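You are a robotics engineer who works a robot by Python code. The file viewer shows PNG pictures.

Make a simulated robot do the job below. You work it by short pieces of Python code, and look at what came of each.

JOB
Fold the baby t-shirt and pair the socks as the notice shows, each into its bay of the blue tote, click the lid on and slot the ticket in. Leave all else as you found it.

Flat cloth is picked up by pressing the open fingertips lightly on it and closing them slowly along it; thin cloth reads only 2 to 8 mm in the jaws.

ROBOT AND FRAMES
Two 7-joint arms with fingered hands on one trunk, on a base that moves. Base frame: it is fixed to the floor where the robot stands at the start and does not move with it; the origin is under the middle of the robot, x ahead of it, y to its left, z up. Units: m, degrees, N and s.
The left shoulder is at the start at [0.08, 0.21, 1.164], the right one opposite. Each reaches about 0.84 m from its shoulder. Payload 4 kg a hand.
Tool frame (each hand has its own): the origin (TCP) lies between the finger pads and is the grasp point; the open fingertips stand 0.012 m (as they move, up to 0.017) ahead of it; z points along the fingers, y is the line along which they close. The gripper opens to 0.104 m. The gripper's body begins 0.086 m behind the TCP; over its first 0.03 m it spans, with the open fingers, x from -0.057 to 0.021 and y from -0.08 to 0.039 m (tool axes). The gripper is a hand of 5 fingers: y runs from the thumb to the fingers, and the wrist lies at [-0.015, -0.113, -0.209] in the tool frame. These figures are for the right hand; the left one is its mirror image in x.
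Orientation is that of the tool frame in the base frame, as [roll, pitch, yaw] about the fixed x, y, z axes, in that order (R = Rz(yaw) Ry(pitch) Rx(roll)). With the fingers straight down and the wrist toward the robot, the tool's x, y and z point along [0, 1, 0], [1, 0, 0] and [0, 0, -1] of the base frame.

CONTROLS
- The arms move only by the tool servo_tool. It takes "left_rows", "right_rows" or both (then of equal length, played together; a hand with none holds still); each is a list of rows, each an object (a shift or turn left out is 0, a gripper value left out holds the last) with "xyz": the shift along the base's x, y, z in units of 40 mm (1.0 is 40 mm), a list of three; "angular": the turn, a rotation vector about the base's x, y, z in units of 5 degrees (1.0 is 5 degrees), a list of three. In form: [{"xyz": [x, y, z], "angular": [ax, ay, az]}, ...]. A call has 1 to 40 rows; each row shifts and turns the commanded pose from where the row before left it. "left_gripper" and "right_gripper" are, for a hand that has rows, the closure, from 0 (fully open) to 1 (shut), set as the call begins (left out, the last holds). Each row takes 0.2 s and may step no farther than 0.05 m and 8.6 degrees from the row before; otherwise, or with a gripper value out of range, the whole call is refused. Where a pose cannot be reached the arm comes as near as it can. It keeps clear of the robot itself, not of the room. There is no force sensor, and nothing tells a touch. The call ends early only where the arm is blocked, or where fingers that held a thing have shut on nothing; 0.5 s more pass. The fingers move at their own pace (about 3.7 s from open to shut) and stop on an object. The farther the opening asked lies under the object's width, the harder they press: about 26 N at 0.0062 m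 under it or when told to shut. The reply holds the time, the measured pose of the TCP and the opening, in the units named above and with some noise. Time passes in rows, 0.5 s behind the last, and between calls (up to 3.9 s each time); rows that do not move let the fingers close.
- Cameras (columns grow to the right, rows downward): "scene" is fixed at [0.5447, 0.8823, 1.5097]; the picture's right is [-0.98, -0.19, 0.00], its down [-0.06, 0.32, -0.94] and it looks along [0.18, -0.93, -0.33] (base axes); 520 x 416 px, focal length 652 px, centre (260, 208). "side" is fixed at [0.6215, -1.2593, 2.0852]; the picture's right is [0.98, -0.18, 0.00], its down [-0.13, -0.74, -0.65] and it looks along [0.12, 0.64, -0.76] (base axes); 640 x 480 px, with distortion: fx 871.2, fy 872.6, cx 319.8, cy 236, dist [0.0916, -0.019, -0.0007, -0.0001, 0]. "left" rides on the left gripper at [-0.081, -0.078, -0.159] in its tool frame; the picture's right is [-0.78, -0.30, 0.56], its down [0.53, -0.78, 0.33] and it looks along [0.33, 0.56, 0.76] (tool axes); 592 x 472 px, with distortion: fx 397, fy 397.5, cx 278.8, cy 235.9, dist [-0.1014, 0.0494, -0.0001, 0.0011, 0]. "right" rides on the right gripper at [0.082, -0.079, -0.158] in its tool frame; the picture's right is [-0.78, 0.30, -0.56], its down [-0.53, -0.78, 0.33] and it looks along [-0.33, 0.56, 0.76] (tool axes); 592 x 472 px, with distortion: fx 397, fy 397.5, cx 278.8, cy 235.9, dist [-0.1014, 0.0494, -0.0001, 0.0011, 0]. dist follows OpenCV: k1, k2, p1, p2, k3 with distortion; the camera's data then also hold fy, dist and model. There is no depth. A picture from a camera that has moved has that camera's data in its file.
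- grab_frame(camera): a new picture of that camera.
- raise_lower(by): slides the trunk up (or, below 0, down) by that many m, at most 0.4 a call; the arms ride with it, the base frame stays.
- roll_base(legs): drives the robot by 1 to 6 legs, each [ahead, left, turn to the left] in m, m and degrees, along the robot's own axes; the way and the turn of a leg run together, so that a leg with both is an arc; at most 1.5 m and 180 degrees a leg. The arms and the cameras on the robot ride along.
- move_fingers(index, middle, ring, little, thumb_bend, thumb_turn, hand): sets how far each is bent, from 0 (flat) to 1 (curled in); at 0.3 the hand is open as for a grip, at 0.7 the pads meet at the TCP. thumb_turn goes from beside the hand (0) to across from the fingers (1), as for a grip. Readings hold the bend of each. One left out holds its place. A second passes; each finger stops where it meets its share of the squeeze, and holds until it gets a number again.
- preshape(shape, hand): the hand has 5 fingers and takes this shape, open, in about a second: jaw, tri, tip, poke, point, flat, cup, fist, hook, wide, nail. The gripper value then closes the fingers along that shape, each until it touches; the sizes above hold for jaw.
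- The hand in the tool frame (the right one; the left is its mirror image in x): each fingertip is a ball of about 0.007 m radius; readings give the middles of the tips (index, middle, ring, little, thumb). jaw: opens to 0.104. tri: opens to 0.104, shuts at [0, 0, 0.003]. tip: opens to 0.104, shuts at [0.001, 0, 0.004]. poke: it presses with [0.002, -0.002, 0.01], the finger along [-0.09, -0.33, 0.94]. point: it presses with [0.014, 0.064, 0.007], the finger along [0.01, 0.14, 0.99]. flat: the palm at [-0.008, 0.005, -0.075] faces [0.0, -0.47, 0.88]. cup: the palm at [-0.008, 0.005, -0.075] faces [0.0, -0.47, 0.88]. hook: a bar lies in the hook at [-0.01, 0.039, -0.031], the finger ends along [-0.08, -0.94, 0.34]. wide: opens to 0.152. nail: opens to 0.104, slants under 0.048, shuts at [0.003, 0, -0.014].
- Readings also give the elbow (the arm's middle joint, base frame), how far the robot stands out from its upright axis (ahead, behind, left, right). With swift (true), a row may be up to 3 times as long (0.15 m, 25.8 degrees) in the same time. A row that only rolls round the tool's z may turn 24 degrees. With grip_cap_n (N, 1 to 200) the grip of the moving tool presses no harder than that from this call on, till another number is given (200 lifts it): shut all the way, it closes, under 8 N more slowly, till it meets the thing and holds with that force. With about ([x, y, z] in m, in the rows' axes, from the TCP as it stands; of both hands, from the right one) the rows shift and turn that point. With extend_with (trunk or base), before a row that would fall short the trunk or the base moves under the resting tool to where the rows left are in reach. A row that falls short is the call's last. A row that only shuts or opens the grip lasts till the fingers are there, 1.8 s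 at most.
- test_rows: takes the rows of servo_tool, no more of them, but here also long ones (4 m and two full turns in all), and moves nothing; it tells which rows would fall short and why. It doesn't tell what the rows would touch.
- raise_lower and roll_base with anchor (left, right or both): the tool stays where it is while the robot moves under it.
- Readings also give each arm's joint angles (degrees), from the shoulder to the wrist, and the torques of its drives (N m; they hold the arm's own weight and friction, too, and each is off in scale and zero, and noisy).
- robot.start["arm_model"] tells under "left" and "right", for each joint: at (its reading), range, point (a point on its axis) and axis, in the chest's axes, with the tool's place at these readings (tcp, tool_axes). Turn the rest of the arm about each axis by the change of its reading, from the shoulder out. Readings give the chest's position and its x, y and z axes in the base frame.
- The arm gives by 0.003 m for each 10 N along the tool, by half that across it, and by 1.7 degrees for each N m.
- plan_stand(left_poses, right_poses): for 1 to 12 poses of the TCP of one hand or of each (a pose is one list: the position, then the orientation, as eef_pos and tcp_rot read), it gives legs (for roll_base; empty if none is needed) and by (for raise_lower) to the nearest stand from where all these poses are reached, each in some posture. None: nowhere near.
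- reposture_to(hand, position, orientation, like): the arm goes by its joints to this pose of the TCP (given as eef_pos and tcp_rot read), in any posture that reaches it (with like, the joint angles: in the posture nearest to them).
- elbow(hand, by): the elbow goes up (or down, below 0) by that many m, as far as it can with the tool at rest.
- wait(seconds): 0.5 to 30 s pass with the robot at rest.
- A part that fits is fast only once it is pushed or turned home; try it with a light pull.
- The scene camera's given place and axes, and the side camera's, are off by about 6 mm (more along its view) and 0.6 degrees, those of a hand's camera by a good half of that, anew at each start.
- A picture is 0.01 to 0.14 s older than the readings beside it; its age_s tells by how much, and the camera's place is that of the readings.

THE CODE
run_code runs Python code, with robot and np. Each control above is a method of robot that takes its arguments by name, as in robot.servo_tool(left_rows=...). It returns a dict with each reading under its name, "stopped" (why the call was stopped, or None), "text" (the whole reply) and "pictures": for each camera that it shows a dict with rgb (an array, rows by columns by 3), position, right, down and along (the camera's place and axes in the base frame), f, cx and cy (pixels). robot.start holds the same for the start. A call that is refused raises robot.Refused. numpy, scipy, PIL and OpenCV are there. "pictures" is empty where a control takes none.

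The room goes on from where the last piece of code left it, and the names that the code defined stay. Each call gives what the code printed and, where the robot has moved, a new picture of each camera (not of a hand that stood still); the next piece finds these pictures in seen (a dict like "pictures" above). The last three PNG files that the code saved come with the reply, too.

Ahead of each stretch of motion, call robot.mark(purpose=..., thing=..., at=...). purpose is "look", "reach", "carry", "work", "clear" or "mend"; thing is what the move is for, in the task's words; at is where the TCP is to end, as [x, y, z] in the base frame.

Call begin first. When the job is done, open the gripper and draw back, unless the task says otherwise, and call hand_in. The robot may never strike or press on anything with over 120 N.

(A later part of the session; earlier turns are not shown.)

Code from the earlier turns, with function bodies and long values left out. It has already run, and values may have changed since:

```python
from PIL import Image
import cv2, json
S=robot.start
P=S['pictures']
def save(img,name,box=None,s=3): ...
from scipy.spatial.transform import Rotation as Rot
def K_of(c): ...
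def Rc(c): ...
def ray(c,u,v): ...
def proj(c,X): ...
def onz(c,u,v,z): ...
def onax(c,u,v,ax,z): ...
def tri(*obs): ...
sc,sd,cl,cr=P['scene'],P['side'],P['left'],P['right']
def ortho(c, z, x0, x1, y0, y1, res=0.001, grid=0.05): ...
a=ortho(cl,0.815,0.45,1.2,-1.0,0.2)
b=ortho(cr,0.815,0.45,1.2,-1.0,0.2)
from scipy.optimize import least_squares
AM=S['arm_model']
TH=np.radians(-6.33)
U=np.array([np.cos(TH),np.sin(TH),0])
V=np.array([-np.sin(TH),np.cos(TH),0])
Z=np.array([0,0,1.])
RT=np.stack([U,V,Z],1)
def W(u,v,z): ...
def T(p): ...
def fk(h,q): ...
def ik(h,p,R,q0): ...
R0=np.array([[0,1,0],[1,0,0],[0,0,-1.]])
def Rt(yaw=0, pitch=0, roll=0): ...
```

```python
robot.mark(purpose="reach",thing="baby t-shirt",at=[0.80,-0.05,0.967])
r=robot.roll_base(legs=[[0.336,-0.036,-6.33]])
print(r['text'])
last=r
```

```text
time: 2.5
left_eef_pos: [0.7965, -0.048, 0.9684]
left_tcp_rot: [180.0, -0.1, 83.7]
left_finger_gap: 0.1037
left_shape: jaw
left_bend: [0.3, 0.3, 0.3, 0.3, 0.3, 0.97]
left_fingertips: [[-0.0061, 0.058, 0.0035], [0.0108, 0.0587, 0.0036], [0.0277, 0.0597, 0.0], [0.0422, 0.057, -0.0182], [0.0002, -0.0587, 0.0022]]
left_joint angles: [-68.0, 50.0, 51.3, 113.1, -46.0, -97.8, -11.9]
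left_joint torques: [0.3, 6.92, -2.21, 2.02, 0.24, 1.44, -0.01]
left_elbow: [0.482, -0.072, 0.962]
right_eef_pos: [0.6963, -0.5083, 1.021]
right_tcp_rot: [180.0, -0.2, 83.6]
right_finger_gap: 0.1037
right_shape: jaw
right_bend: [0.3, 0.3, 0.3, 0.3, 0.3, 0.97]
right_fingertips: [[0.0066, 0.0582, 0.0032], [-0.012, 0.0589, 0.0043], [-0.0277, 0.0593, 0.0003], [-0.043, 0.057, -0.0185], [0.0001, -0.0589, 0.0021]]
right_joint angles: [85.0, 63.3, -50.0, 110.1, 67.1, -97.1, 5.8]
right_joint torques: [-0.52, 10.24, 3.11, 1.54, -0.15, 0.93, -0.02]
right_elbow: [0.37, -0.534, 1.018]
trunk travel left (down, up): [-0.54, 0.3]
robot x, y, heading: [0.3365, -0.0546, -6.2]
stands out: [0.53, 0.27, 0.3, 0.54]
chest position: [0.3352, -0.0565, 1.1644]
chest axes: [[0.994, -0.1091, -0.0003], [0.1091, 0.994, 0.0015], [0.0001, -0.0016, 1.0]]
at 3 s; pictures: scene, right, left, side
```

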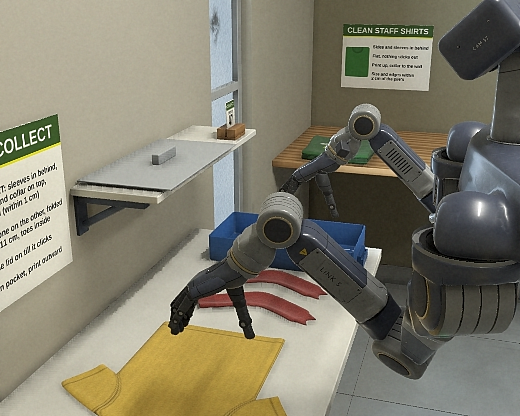

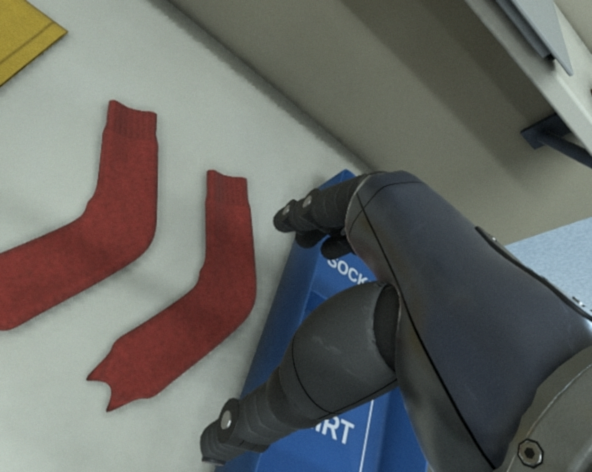

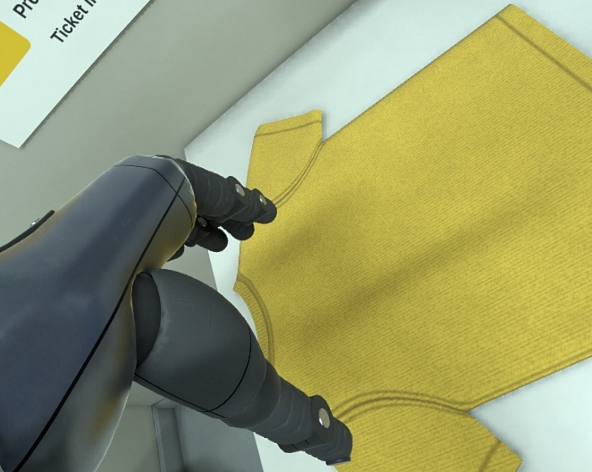

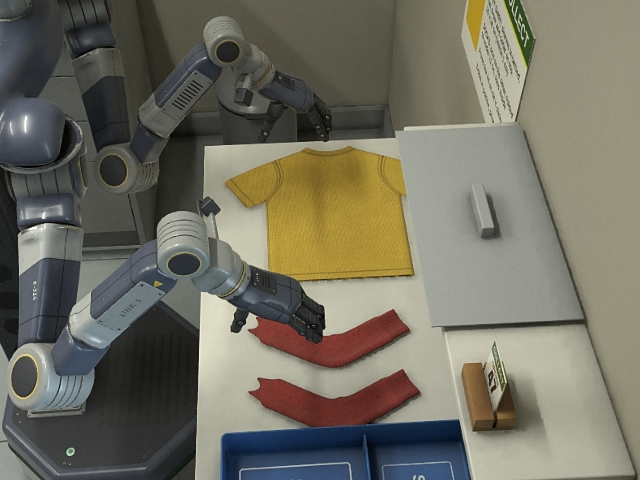

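```python
P1=dict(seen)
def pose(h,r=None):
    r=r or last
    return np.array(r[h+'_eef_pos']),Rot.from_euler('xyz',r[h+'_tcp_rot'],degrees=True).as_matrix()
CAMT={}
for h in('left','right'):
    p,R=pose(h,S);c=P[h]
    CAMT[h]=(R.T@(c['position']-p),Rc(c)@R)
def camat(h,p,R):
    c=dict(P[h]);c['position']=p+R@CAMT[h][0];M=CAMT[h][1]@R.T
    c['right'],c['down'],c['along']=M;return c
N=[W(1.16,-0.10,1.27),W(1.16,-0.10,.975),W(1.16,0.305,.975),W(1.16,0.305,1.27),W(1.16,0.15,1.2),W(1.16,0.15,1.0)]
print(T(pose('left')[0]),T(pose('right')[0]))
for u,v,z,yaw,pit in [(0.80,0.07,1.0,0,30),(0.80,0.07,1.0,0,40),(0.82,0.10,1.02,0,40),(0.82,0.1,1.02,-10,40),(0.85,0.1,1.05,0,45),(0.85,0.1,1.0,0,35),(0.85,0.12,1.0,0,40)]:
    c=camat('left',W(u,v,z),RT@Rt(yaw,pit))
    print((u,v,z,yaw,pit),T(c['position']),proj(c,N).round().astype(int).tolist())
t=robot.test_rows(left_rows=[{"xyz":[0,1,0]}]);print(t)
```

```text
[0.7969 0.0401 0.9684] [ 0.7481 -0.4284  1.021 ]
(0.8, 0.07, 1.0, 0, 30) [ 0.6528 -0.0116  1.0983] [[248, -234], [412, 48], [173, 233], [7, 73], [127, 32], [239, 158]]
(0.8, 0.07, 1.0, 0, 40) [ 0.638  -0.0116  1.0713] [[293, -135], [440, 93], [201, 263], [65, 107], [173, 73], [269, 193]]
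(0.82, 0.1, 1.02, 0, 40) [0.658  0.0184 1.0913] [[326, -152], [476, 92], [220, 269], [79, 106], [194, 70], [293, 196]]
(0.82, 0.1, 1.02, -10, 40) [0.6463 0.0478 1.0913] [[282, -90], [424, 121], [184, 302], [35, 137], [158, 102], [258, 224]]
(0.85, 0.1, 1.05, 0, 45) [0.6824 0.0184 1.1069] [[360, -103], [513, 136], [239, 311], [104, 141], [220, 109], [318, 239]]
(0.85, 0.1, 1.0, 0, 35) [0.6948 0.0184 1.0851] [[294, -250], [463, 56], [193, 254], [26, 79], [153, 36], [267, 173]]
(0.85, 0.12, 1.0, 0, 40) [0.688  0.0384 1.0713] [[331, -216], [493, 66], [216, 261], [64, 85], [187, 44], [294, 181]]
{'stopped': None, 'text': 'every row is in reach\nleft fingertips at the last pose, as now bent (base frame): [[0.854, -0.02, 0.965], [0.857, -0.003, 0.964], [0.86, 0.014, 0.968], [0.859, 0.029, 0.987], [0.739, -0.001, 0.966]]', 'every row is in reach': '', 'left fingertips at the last pose, as now bent (base frame)': [[0.854, -0.02, 0.965], [0.857, -0.003, 0.964], [0.86, 0.014, 0.968], [0.859, 0.029, 0.987], [0.739, -0.001, 0.966]], 'pictures': {}}
at 3 s; pictures: scene, side
```

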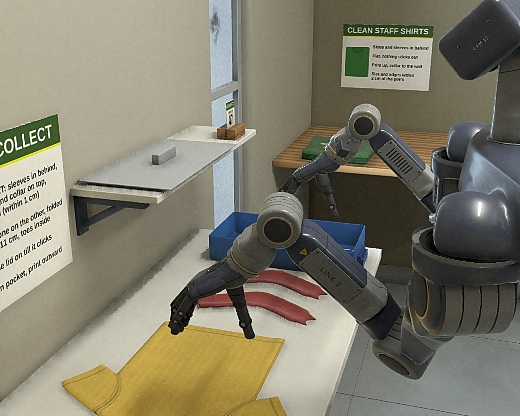

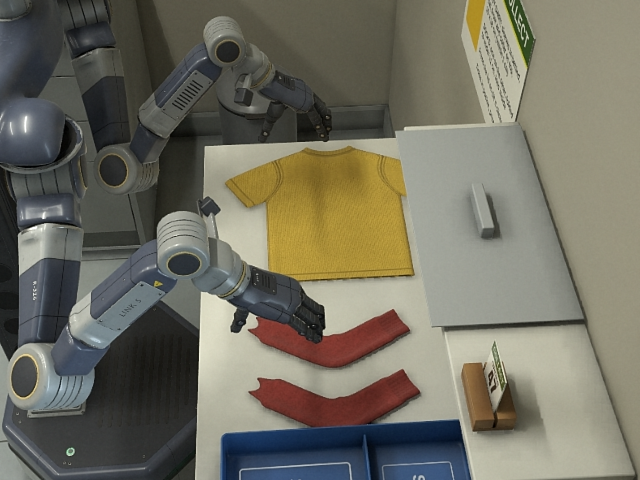

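```python
from scipy.spatial.transform import Slerp
CMD={h:pose(h) for h in('left','right')}
def seg(p0,R0_,p1,R1,n,ease=True):
    rv=Rot.from_matrix(R1@R0_.T).as_rotvec();out=[]
    for i in range(1,n+1):
        s=i/n
        if ease: s=0.5*s+0.5*(0.5-0.5*np.cos(np.pi*s))
        out.append((p0+(p1-p0)*s,Rot.from_rotvec(rv*s).as_matrix()@R0_))
    return out
def nrows(p0,R0_,p1,R1,step=0.03,ang=6):
    return max(1,int(np.ceil(max(np.linalg.norm(p1-p0)/step,np.degrees(Rot.from_matrix(R1@R0_.T).magnitude())/ang))))
def torows(h,path):
    p,R=CMD[h];rows=[]
    for p1,R1 in path:
        rows.append({"xyz":((p1-p)/0.04).tolist(),"angular":(np.degrees(Rot.from_matrix(R1@R.T).as_rotvec())/5).tolist()});p,R=p1,R1
    return rows
def brief(r):
    s='t=%s stopped=%s'%(r.get('time'),r['stopped'])
    for h in('left','right'):
        if h+'_eef_pos' in r:
            s+='\n %s T=%s cmd=%s gap=%s elbowT=%s q=%s'%(h,T(r[h+'_eef_pos']).round(4),T(CMD[h][0]).round(4),r[h+'_finger_gap'],T(r[h+'_elbow']).round(3),r[h+'_joint angles'])
    print(s)
def play(left=None,right=None,lg=None,rg=None,test=False,quiet=False,**kw):
    global last
    a={}
    n=max(len(x) for x in(left,right) if x)
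    if left: left=list(left)+[left[-1]]*(n-len(left)); a['left_rows']=torows('left',left)
    if right: right=list(right)+[right[-1]]*(n-len(right)); a['right_rows']=torows('right',right)
    if test:
        t=robot.test_rows(**a);print(t['text']);return t
    if lg is not None:a['left_gripper']=lg
    if rg is not None:a['right_gripper']=rg
    r=robot.servo_tool(**a,**kw);last={**last,**r}
    if left:CMD['left']=left[-1]
    if right:CMD['right']=right[-1]
    if r['stopped']:
        print('STOP',r['text'])
        for h in('left','right'):CMD[h]=pose(h)
    if not quiet:brief(r)
    return r
def TP(u,v,z,yaw=0,pitch=0,roll=0): return W(u,v,z),RT@Rt(yaw,pitch,roll)
def line(h,tgt,n=None,start=None,step=0.03,ease=True):
    p0,R0_=start or CMD[h]
    return seg(p0,R0_,*tgt,n or nrows(p0,R0_,*tgt,step=step),ease)
tg=TP(0.87,0.08,1.06,-3,50)
print(proj(camat('left',*tg),N).round().tolist())
pa=line('left',tg)
t=play(left=pa,test=True)
if 'every row is in reach' in t['text']:
    robot.mark(purpose="look",thing="notice",at=tg[0].tolist())
    r=play(left=pa); print(r['text'])
    save(r['pictures']['left']['rgb'],'a.png',None,2.2)
```

```text
[[352.0, -43.0], [506.0, 184.0], [228.0, 356.0], [98.0, 180.0], [214.0, 151.0], [309.0, 284.0]]
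every row is in reach
left fingertips at the last pose, as now bent (base frame): [[0.913, -0.028, 1.102], [0.917, -0.012, 1.102], [0.917, 0.006, 1.106], [0.903, 0.023, 1.116], [0.839, -0.01, 1.013]]
t=5.4 stopped=None
 left T=[0.8704 0.081  1.0602] cmd=[0.87 0.08 1.06] gap=0.1037 elbowT=[0.439 0.09  0.882] q=[-70.0, 22.3, 55.9, 125.4, -17.9, -48.4, -6.2]
 right T=[ 0.7503 -0.4288  1.0201] cmd=[ 0.7481 -0.4284  1.021 ] gap=0.1037 elbowT=[ 0.428 -0.49   1.018] q=[84.9, 63.4, -50.0, 109.8, 67.1, -97.1, 5.7]
time: 5.4
left_eef_pos: [0.874, -0.0155, 1.0602]
left_tcp_rot: [129.9, -0.2, 80.5]
left_finger_gap: 0.1037
left_shape: jaw
left_bend: [0.3, 0.3, 0.3, 0.3, 0.3, 0.97]
left_fingertips: [[-0.0061, 0.058, 0.0035], [0.0108, 0.0587, 0.0036], [0.0277, 0.0597, 0.0], [0.0422, 0.057, -0.0182], [0.0002, -0.0587, 0.0022]]
left_joint angles: [-70.0, 22.3, 55.9, 125.4, -17.9, -48.4, -6.2]
left_joint torques: [-0.18, 3.65, -1.33, 4.17, 0.12, 1.91, -0.05]
left_elbow: [0.446, 0.041, 0.882]
right_eef_pos: [0.6984, -0.5089, 1.0201]
right_tcp_rot: [-179.9, -0.2, 83.7]
right_finger_gap: 0.1037
right_shape: jaw
right_bend: [0.3, 0.3, 0.3, 0.3, 0.3, 0.97]
right_fingertips: [[0.0066, 0.0582, 0.0032], [-0.012, 0.0589, 0.0043], [-0.0277, 0.0593, 0.0003], [-0.043, 0.057, -0.0185], [0.0001, -0.0589, 0.0021]]
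right_joint angles: [84.9, 63.4, -50.0, 109.8, 67.1, -97.1, 5.7]
right_joint torques: [0.13, 10.63, 3.87, 1.6, -0.06, 0.82, 0.06]
right_elbow: [0.371, -0.534, 1.018]
left joints allow a turn about the tool's z of: [270.0, -170.0]
trunk travel left (down, up): [-0.54, 0.3]
robot x, y, heading: [0.3367, -0.0547, -6.2]
stands out: [0.58, 0.27, 0.29, 0.54]
chest position: [0.3368, -0.0565, 1.164]
chest axes: [[0.994, -0.1091, -0.0016], [0.1091, 0.994, 0.0013], [0.0015, -0.0015, 1.0]]
Traceback (most recent call last):
  File "code8", line 53, in <module>
    save(r['pictures']['left']['rgb'],'a.png',None,2.2)
         ~~~~~~~~~~~~~^^^^^^^^
KeyError: 'left'
at 5 s; pictures: scene, left, side
```

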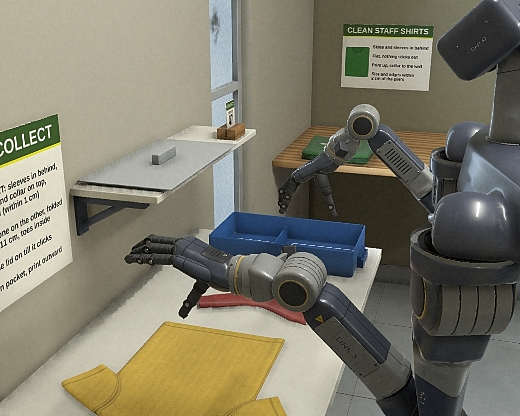

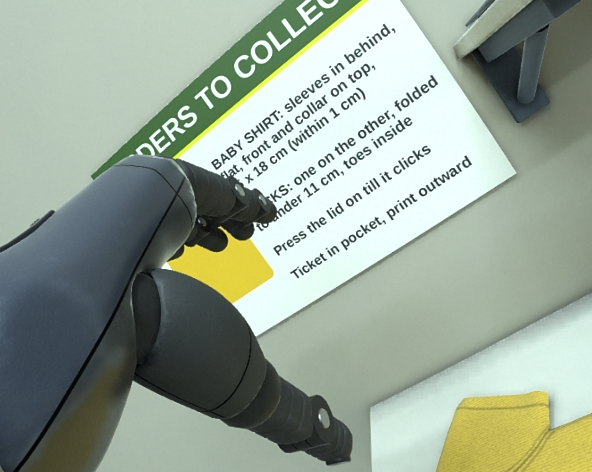

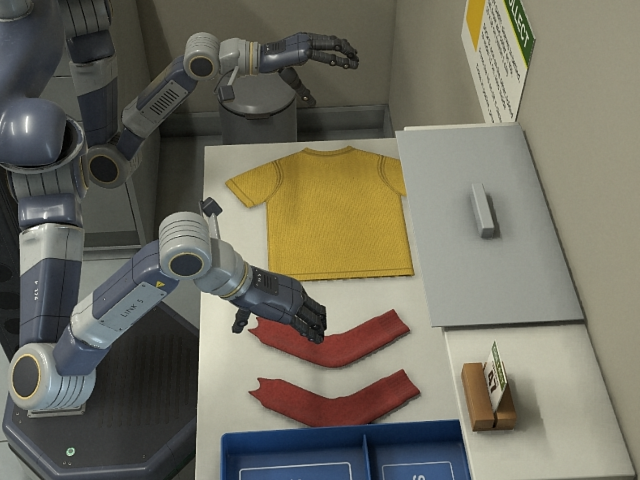

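```python
P2=dict(seen)
def wallview(c,u0=1.16,v0=-0.13,v1=0.33,z0=0.95,z1=1.3,res=0.0004):
    vs=np.arange(v1,v0,-res);zs=np.arange(z1,z0,-res)
    ZZ,VV=np.meshgrid(zs,vs,indexing='ij')
    pts=u0*U+VV.reshape(-1,1)*V+ZZ.reshape(-1,1)*Z
    return warp(c,pts,ZZ.shape)
def warp(c,pts,shape):
    Yc=(pts-c['position'])@Rc(c).T
    K,D=K_of(c)
    x=Yc[:,0]/Yc[:,2];y=Yc[:,1]/Yc[:,2];r2=x*x+y*y
    k=1+D[0]*r2+D[1]*r2*r2
    xd=x*k+2*D[2]*x*y+D[3]*(r2+2*x*x); yd=y*k+D[2]*(r2+2*y*y)+2*D[3]*x*y
    u=K[0,0]*xd+K[0,2];v=K[1,1]*yd+K[1,2]
    u[(Yc[:,2]<=0.01)|(r2>1.6)]=-10
    return np.ascontiguousarray(cv2.remap(c['rgb'],u.reshape(shape).astype('f4'),v.reshape(shape).astype('f4'),cv2.INTER_CUBIC))
def top(c,z,u0,u1,v0,v1,res=0.0006,grid=0.02,lab=0.04):
    us=np.arange(u1,u0,-res);vs=np.arange(v1,v0,-res)
    UU,VV=np.meshgrid(us,vs,indexing='ij')
    im=warp(c,UU.reshape(-1,1)*U+VV.reshape(-1,1)*V+z*Z,UU.shape)
    if grid:
        ov=im.copy()
        for k in range(int(np.ceil(u0/grid)),int(np.floor(u1/grid))+1):
            r=int(round((u1-k*grid)/res)); cv2.line(ov,(0,r),(im.shape[1],r),(0,200,255),1)
        for k in range(int(np.ceil(v0/grid)),int(np.floor(v1/grid))+1):
            r=int(round((v1-k*grid)/res)); cv2.line(ov,(r,0),(r,im.shape[0]),(0,200,255),1)
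        im=cv2.addWeighted(im,0.7,ov,0.3,0)
        for k in range(int(np.ceil(u0/lab)),int(np.floor(u1/lab))+1):
            r=int(round((u1-k*lab)/res)); cv2.putText(im,'%.2f'%(k*lab),(0,r+4),0,0.42,(255,0,255),1,cv2.LINE_AA)
        for k in range(int(np.ceil(v0/lab)),int(np.floor(v1/lab))+1):
            r=int(round((v1-k*lab)/res)); cv2.putText(im,'%.2f'%(k*lab),(r-16,12),0,0.42,(255,0,255),1,cv2.LINE_AA)
    return im
def sv(im,n): Image.fromarray(im).save(n)
sv(wallview(P2['left']),'a.png')
sv(wallview(P['side']),'b.png')
sv(top(P1['left'],0.815,0.6,1.18,-0.25,0.22),'c.png')
```

```text
at 5 s; pictures: a.png, b.png, c.png
```

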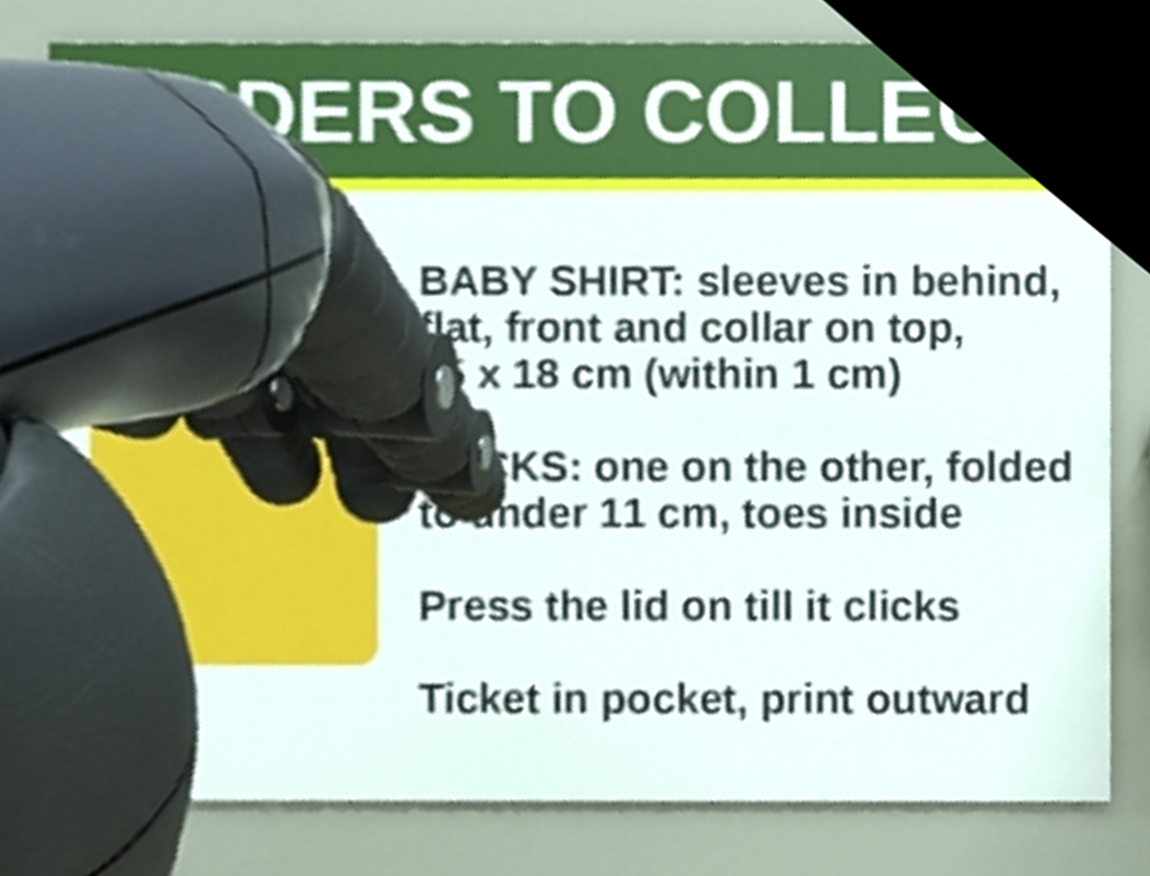

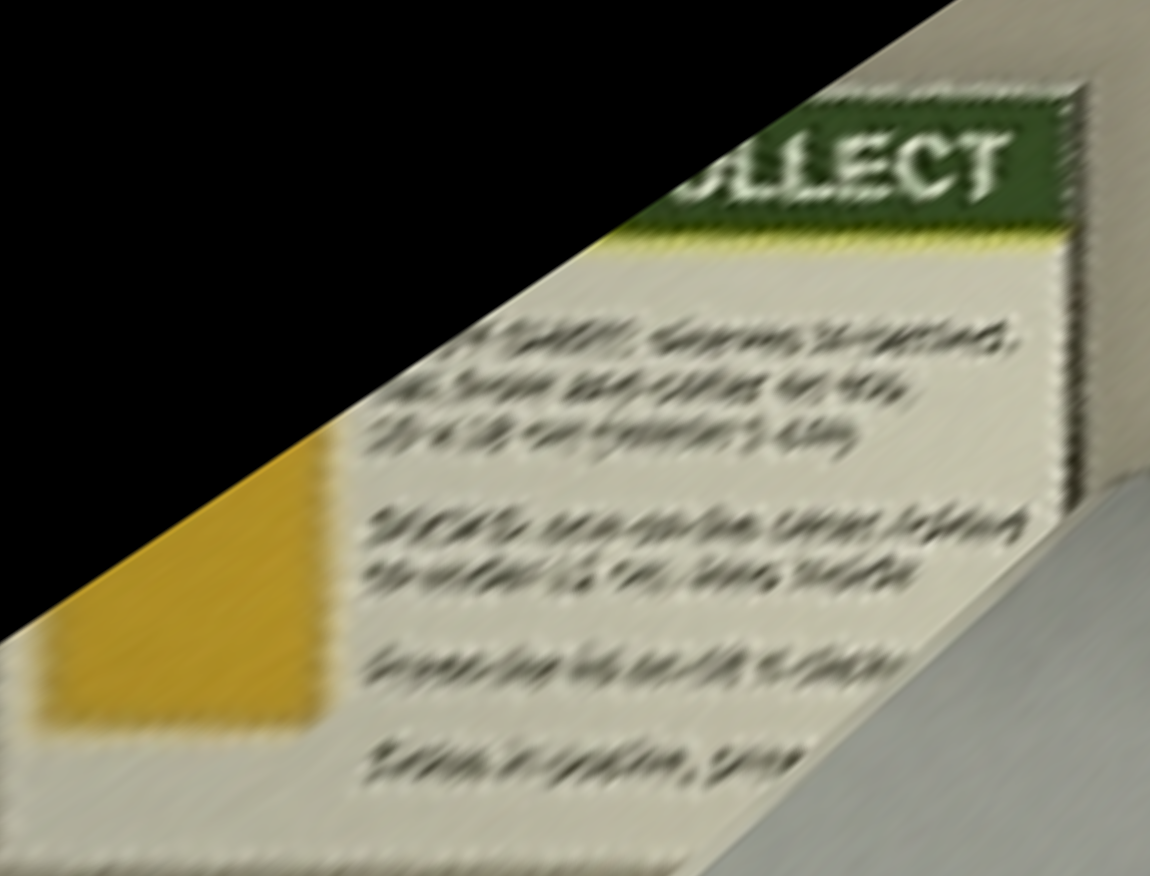

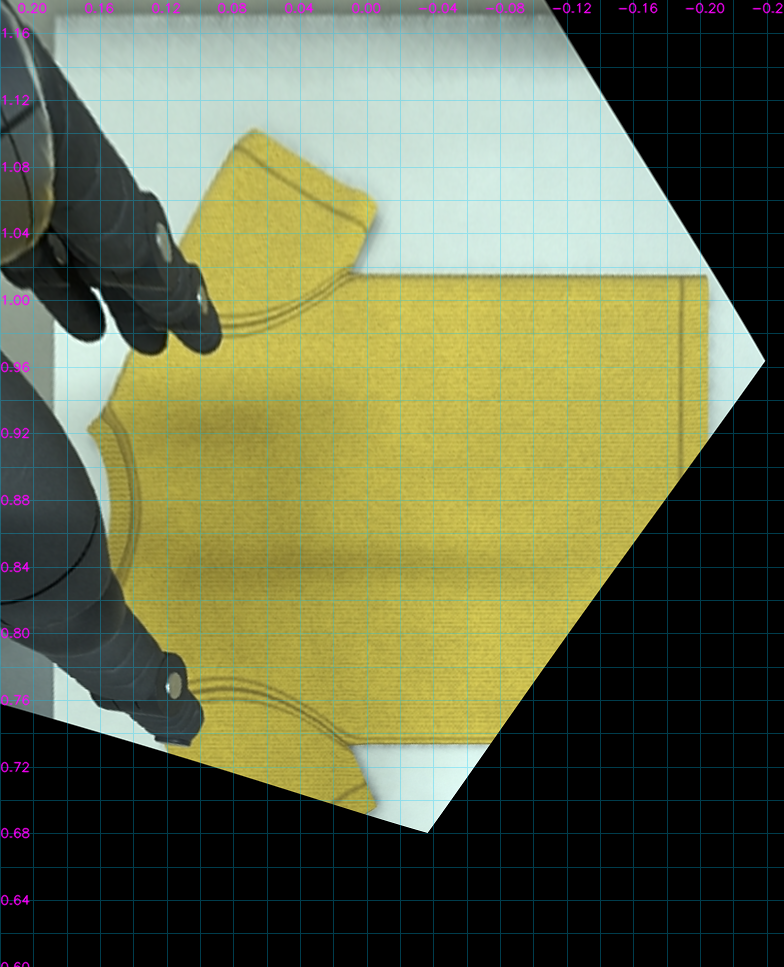

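```python
def ymask(c):
    a=c['rgb'].astype(float); return (a[...,0]+a[...,1])/2-a[...,2]
def rmask(c):
    a=c['rgb'].astype(float); return a[...,0]-a[...,1]
def crops(items,name,half=14,s=9,cols=5):
    tiles=[]
    for lab,c,u,v in items:
        M=np.array([[1/s,0,u-half],[0,1/s,v-half]],float)
        t=cv2.warpAffine(c['rgb'],M,(2*half*s,2*half*s),flags=cv2.INTER_CUBIC|cv2.WARP_INVERSE_MAP)
        t=np.ascontiguousarray(t);m=half*s
        cv2.circle(t,(m,m),3,(255,0,255),1)
        for k in(-10,-5,5,10):
            cv2.circle(t,(m+k*s,m),1,(0,255,255),-1);cv2.circle(t,(m,m+k*s),1,(0,255,255),-1)
        cv2.putText(t,'%s %.1f,%.1f'%(lab,u,v),(2,14),0,0.5,(255,0,255),1,cv2.LINE_AA)
        cv2.rectangle(t,(0,0),(2*m-1,2*m-1),(0,0,0),1)
        tiles.append(t)
    while len(tiles)%cols:tiles.append(np.zeros_like(tiles[0]))
    sv(np.vstack([np.hstack(tiles[i:i+cols]) for i in range(0,len(tiles),cols)]),name)
VW={'sc':sc,'sd':sd,'l0':cl,'r0':cr,'l1':P1['left'],'r1':P1['right'],'l2':P2['left']}
OB={'hemN':{'sc':(284.5,340),'sd':(269.5,282),'r0':(164,66)},
'hemF':{'sc':(165,321.5),'sd':(414.5,275),'l1':(511,3.5),'r1':(68,32)},
'slN1':{'sd':(225,182.5),'l0':(353,129)},
'slN2':{'sd':(249,207.5),'l0':(402,56),'sc':(277,397),'l1':(523,462)},
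'pitN':{'sd':(266,202),'l0':(377,47),'l1':(468,411),'sc':(256,401)},
'slF1':{'sc':(61.5,383),'l1':(257,125),'l2':(464,398)},
'slF2':{'sc':(103,364.5),'l1':(321,110),'l2':(548,392)},
'pitF':{'sc':(116,375),'l1':(324,141),'l2':(552,429),'sd':(401,196)},
'colF':{'sd':(349,146),'l0':(239,40),'l1':(233,288)},
'colN':{'sd':(306,147.5),'l0':(249,79)},
'tabFL':{'l1':(185,149),'l2':(370,406)},
'tabNL':{'sd':(205,146),'l0':(274,222)},
's1t1':{'sc':(306,325),'sd':(256.5,317),'r0':(202,122)},
's1t2':{'sc':(316.5,319.5),'sd':(247.5,330),'r0':(213.5,143)},
's2t1':{'sc':(319,299),'sd':(257.5,377.5),'r0':(279.5,189),'r1':(86,379)},
's2t2':{'sc':(327.5,294.5),'sd':(248,392),'r1':(107,411)},
}
it=[(k+':'+w,VW[w],*uv) for k,o in OB.items() for w,uv in o.items()]
crops(it[:25],'a.png');crops(it[25:],'b.png')
```

```text
at 5 s; pictures: a.png, b.png
```

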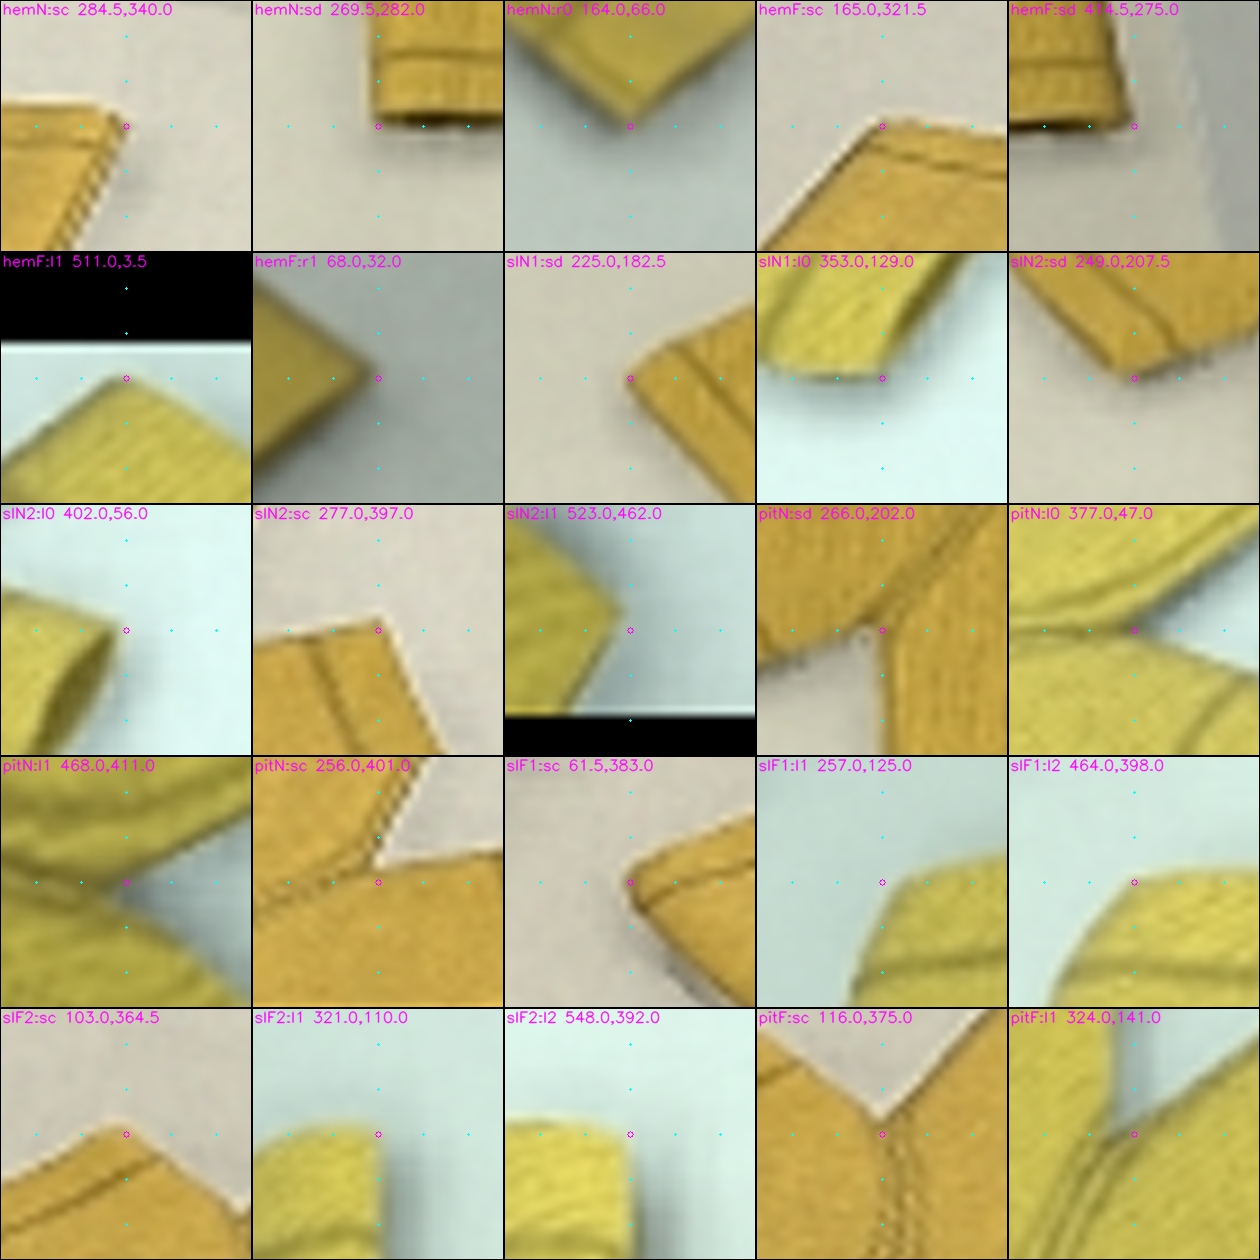

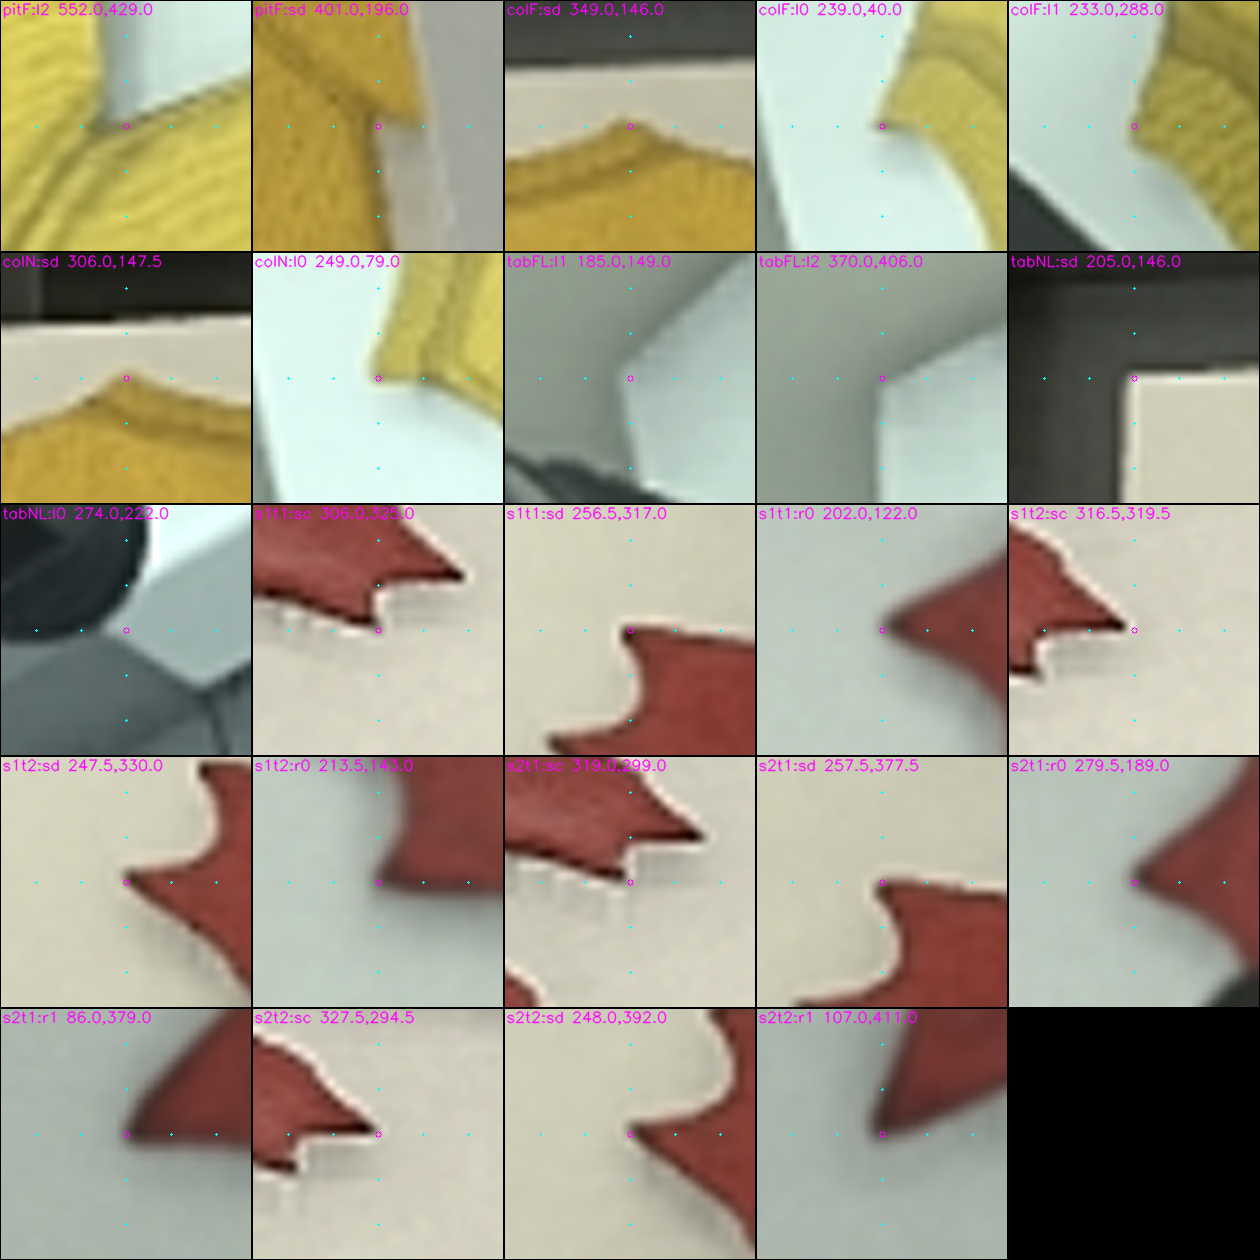

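```python
OB={'hemN':{'sc':(284.7,339.8),'sd':(269.2,281.3),'r0':(164,65.8)},
'hemF':{'sc':(164.7,321.3),'sd':(414.3,274.6),'l1':(510.5,3.0),'r1':(67.8,31.5)},
'slN1':{'sd':(224.7,182.5),'l0':(353,128.8)},
'slN2':{'sd':(248.3,207.6),'l0':(401.3,55.5),'sc':(277.2,395.8),'l1':(522.3,459.8)},
'pitN':{'sd':(265,201.3),'l0':(377.5,47),'l1':(467,411.3),'sc':(255.3,399.3)},
'slF1':{'sc':(61,382.3),'l1':(258.8,124.8),'l2':(463.8,398)},
'slF2':{'sc':(102.3,363.3),'l1':(321,109.5),'l2':(547,392)},
'pitF':{'sc':(116,373.6),'l1':(321.5,141.2),'l2':(549.3,429.8),'sd':(400.2,195)},
'colF':{'sd':(349,145.2),'l0':(238.5,40.2),'l1':(232.5,289)},
'colN':{'sd':(306,146.8),'l0':(248,79)},
'tabFL':{'l1':(183.7,148.5),'l2':(369.5,407)},
's1t1':{'sc':(305.6,324.7),'sd':(255.7,316.8),'r0':(202,121.7)},
's1t2':{'sc':(316,319.4),'sd':(247,329.3),'r0':(213.2,143.6)},
's2t1':{'sc':(318.5,298.8),'sd':(256.8,377.5),'r0':(279,188.6),'r1':(85.5,379.8)},
's2t2':{'sc':(327.3,294.3),'sd':(247.5,391.3),'r1':(106,411.7)},
'nBR':{'sc':(72.5,261),'l2':(516,174.5)},
'nTR':{'sc':(57.7,113.7),'sd':(535.7,38.5)},
'nBL':{'sd':(461,36),'l1':(19.5,148)},
'nTL':{'l2':(91,176)},
'totFL':{'sc':(209,234.7),'sd':(459,419.7),'r0':(427.5,107.5),'r1':(345,169.5)},
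'totFR':{'sc':(234,211.5),'r0':(492,180)},
'totNL':{'sc':(353,251.5),'sd':(222,434)},
'shNL':{'sc':(157,197.5),'sd':(404.5,126.5),'l2':(453,46)},
}
it=[(k+':'+w,VW[w],*uv) for k,o in list(OB.items())[15:] for w,uv in o.items()]
crops(it,'a.png')
def camname(w): return {'sc':'scene','sd':'side'}.get(w[:2]) or {'l':'left','r':'right'}[w[0]]
OFF={k:np.zeros(6) for k in('scene','side','left','right')}
def fix(c,name,off=None):
    o=OFF[name] if off is None else off
    M=Rc(c);d=dict(c);d['position']=np.array(c['position'])+M.T@o[:3]
    d['right'],d['down'],d['along']=Rot.from_rotvec(o[3:]).as_matrix()@M;return d
def BA(OB,VW,extra=None,verbose=True):
    names=[k for k in OB if len(OB[k])>1]
    X0=np.array([tri(*[(VW[w],*uv) for w,uv in OB[k].items()])[0] for k in names])
    cams=['scene','side','left','right']
    sig={'scene':[.004,.004,.008,.006,.006,.006],'side':[.004,.004,.008,.006,.006,.006],'left':[.002,.002,.003,.0035,.0035,.0035],'right':[.002,.002,.003,.0035,.0035,.0035]}
    def f(x,rep=False):
        off={c:x[6*i:6*i+6] for i,c in enumerate(cams)};X=x[24:].reshape(-1,3)
        F={w:fix(VW[w],camname(w),off[camname(w)]) for w in VW}
        res=[off[c]/sig[c] for c in cams]
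        for k,p in zip(names,X):
            for w,uv in OB[k].items():
                e=proj(F[w],p)[0]-uv;res.append(e/0.7)
                if rep and np.abs(e).max()>1.2:print('  res',k,w,e)
        if extra:res.append(extra(F,dict(zip(names,X))))
        return np.concatenate(res)
    r=least_squares(f,np.r_[np.zeros(24),X0.ravel()],loss='soft_l1',x_scale=0.003)
    f(r.x,verbose)
    sd_=np.sqrt(np.diag(np.linalg.inv(r.jac.T@r.jac)))
    off={c:r.x[6*i:6*i+6] for i,c in enumerate(cams)}
    X=dict(zip(names,r.x[24:].reshape(-1,3)))
    if verbose:
        print(off)
        for k,s in zip(names,sd_[24:].reshape(-1,3)):print(k,T(X[k]),s)
    return off,X
off,X=BA(OB,VW)
```

```text
res totFL sc [2.1544 0.2083]
  res totFL sd [ 3.3321 -0.4122]
  res shNL sc [-14.9882  13.1229]
  res shNL sd [ -0.2686 -15.7406]
{'scene': array([-0.0008, -0.0019, -0.0012, -0.0029, -0.0028,  0.004 ]), 'side': array([ 0.0001, -0.0039, -0.004 , -0.0008, -0.0032,  0.0053]), 'left': array([0.0012, 0.0009, 0.006 , 0.0026, 0.0024, 0.0009]), 'right': array([ 0.0051, -0.0011, -0.0015, -0.0047, -0.0087, -0.0026])}
hemN [ 0.7368 -0.1938  0.8243] [0.0019 0.0027 0.002 ]
hemF [ 1.0047 -0.1941  0.8224] [0.002  0.0025 0.0021]
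slN1 [0.6538 0.0671 0.8219] [0.0022 0.0026 0.0021]
slN2 [ 0.6995 -0.0054  0.8245] [0.0017 0.0025 0.0015]
pitN [0.7345 0.0105 0.821 ] [0.0017 0.0025 0.0016]
slF1 [1.0904 0.0665 0.8211] [0.0026 0.0027 0.0023]
slF2 [ 1.0447 -0.0051  0.8229] [0.0027 0.0026 0.0024]
pitF [1.0073 0.0114 0.8209] [0.0022 0.0025 0.0019]
colF [0.9166 0.1626 0.8215] [0.0022 0.003  0.0023]
colN [0.8247 0.1632 0.8219] [0.0025 0.0029 0.0023]
tabFL [1.1577 0.1833 0.8195] [0.0134 0.0053 0.0078]
s1t1 [ 0.7107 -0.2702  0.8222] [0.0019 0.0026 0.002 ]
s1t2 [ 0.6946 -0.2967  0.8234] [0.0019 0.0026 0.0021]
s2t1 [ 0.7102 -0.3949  0.8228] [0.0018 0.0025 0.0022]
s2t2 [ 0.6947 -0.4214  0.8241] [0.0019 0.0026 0.0024]
nBR [ 1.1601 -0.1084  0.9778] [0.0032 0.0031 0.002 ]
nTR [ 1.1611 -0.1073  1.2785] [0.0025 0.0035 0.0022]
nBL [1.1584 0.309  0.9791] [0.0034 0.0034 0.0023]
totFL [ 1.0262 -0.5317  0.8921] [0.0035 0.0028 0.0026]
totFR [ 1.0323 -0.7286  0.8897] [0.0038 0.0048 0.0034]
totNL [ 0.6583 -0.5336  0.8922] [0.0021 0.003  0.0027]
shNL [ 0.9789 -0.0729  1.1171] [0.0021 0.0025 0.0019]
at 5 s; pictures: a.png
```

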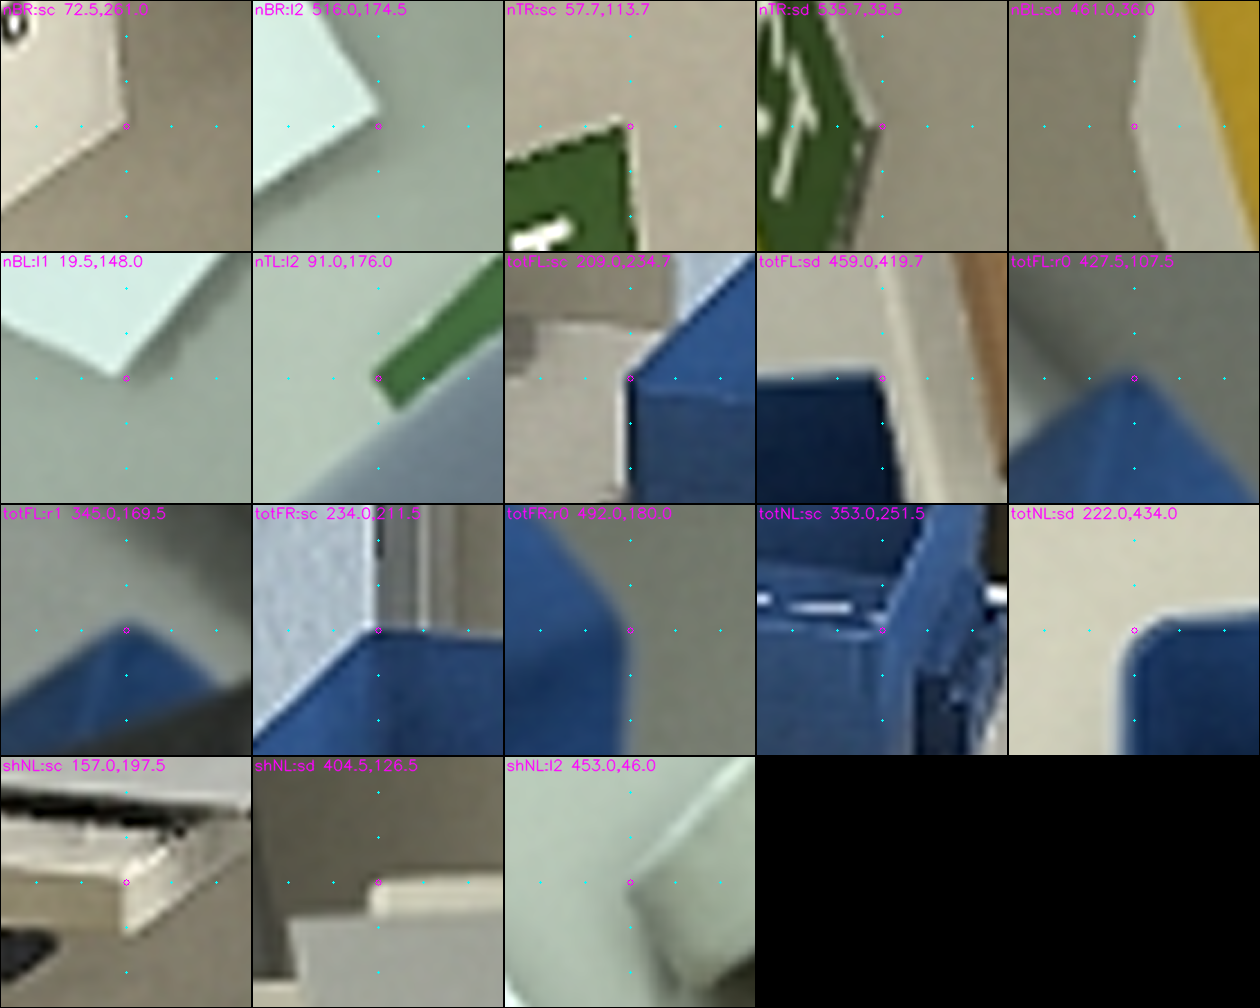

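```python
del OB['shNL']['l2']; del OB['totFL']['sd']
OB['nBL']['l1']=(18.5,148);OB['nBR']['l2']=(516.3,173);OB['totFL']['r0']=(427.3,106.5);OB['totFL']['r1']=(345,168.5)
OB['lidNL']={'sc':(171,190.3),'sd':(395.3,130.7)}
OB['lidNR']={'sc':(234,143.7),'sd':(431.3,326.7)}
off,X=BA(OB,VW);OFF.update(off)
F={w:fix(VW[w],camname(w)) for w in VW}
sv(top(F['sd'],0.825,0.6,1.1,-0.8,-0.2),'a.png')
sv(top(F['r1'],0.825,0.6,1.1,-0.8,-0.2),'b.png')
sv(top(F['sc'],0.891,0.6,1.1,-0.8,-0.45),'c.png')
```

```text
res pitN l0 [-1.2636  0.1034]
  res lidNR sc [1.9371 0.2576]
{'scene': array([ 0.0014, -0.0028,  0.    , -0.0017, -0.0027,  0.0003]), 'side': array([-0.0001, -0.0004, -0.0005, -0.0028, -0.0025,  0.0035]), 'left': array([0.0008, 0.0019, 0.0064, 0.0023, 0.0006, 0.0015]), 'right': array([ 0.0044, -0.0012, -0.0024, -0.0034, -0.008 , -0.0023])}
hemN [ 0.7357 -0.1932  0.8239] [0.0019 0.0026 0.0019]
hemF [ 1.0033 -0.1935  0.8225] [0.0019 0.0025 0.002 ]
slN1 [0.6529 0.0674 0.8216] [0.0023 0.0026 0.0021]
slN2 [ 0.6988 -0.005   0.8242] [0.0017 0.0025 0.0015]
pitN [0.7338 0.0109 0.8208] [0.0017 0.0025 0.0016]
slF1 [1.0887 0.0664 0.8213] [0.0024 0.0027 0.0021]
slF2 [ 1.043  -0.0049  0.8233] [0.003  0.0026 0.0025]
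pitF [1.006  0.0116 0.8211] [0.0021 0.0026 0.0018]
colF [0.9157 0.1628 0.8208] [0.0023 0.003  0.0023]
colN [0.8237 0.1634 0.8213] [0.0026 0.0029 0.0022]
tabFL [1.1523 0.1812 0.8218] [0.0131 0.005  0.0077]
s1t1 [ 0.7096 -0.2695  0.8217] [0.0019 0.0025 0.002 ]
s1t2 [ 0.6935 -0.2961  0.8229] [0.0019 0.0025 0.002 ]
s2t1 [ 0.709  -0.3942  0.8223] [0.0018 0.0025 0.0021]
s2t2 [ 0.6935 -0.4207  0.8233] [0.0018 0.0025 0.0024]
nBR [ 1.1582 -0.1088  0.9787] [0.0031 0.0031 0.002 ]
nTR [ 1.1593 -0.1104  1.2784] [0.0024 0.0032 0.0021]
nBL [1.1572 0.3094 0.9787] [0.0034 0.0035 0.0021]
totFL [ 1.0304 -0.5318  0.8899] [0.0028 0.0031 0.003 ]
totFR [ 1.0299 -0.7274  0.8895] [0.0037 0.0046 0.0035]
totNL [ 0.657  -0.5325  0.8908] [0.0021 0.0028 0.0026]
shNL [ 0.9707 -0.1247  1.127 ] [0.0019 0.0029 0.0019]
lidNL [ 0.9518 -0.1453  1.1371] [0.002  0.003  0.0019]
lidNR [ 0.9527 -0.529   1.1385] [0.0021 0.003  0.0026]
at 5 s; pictures: a.png, b.png, c.png
```

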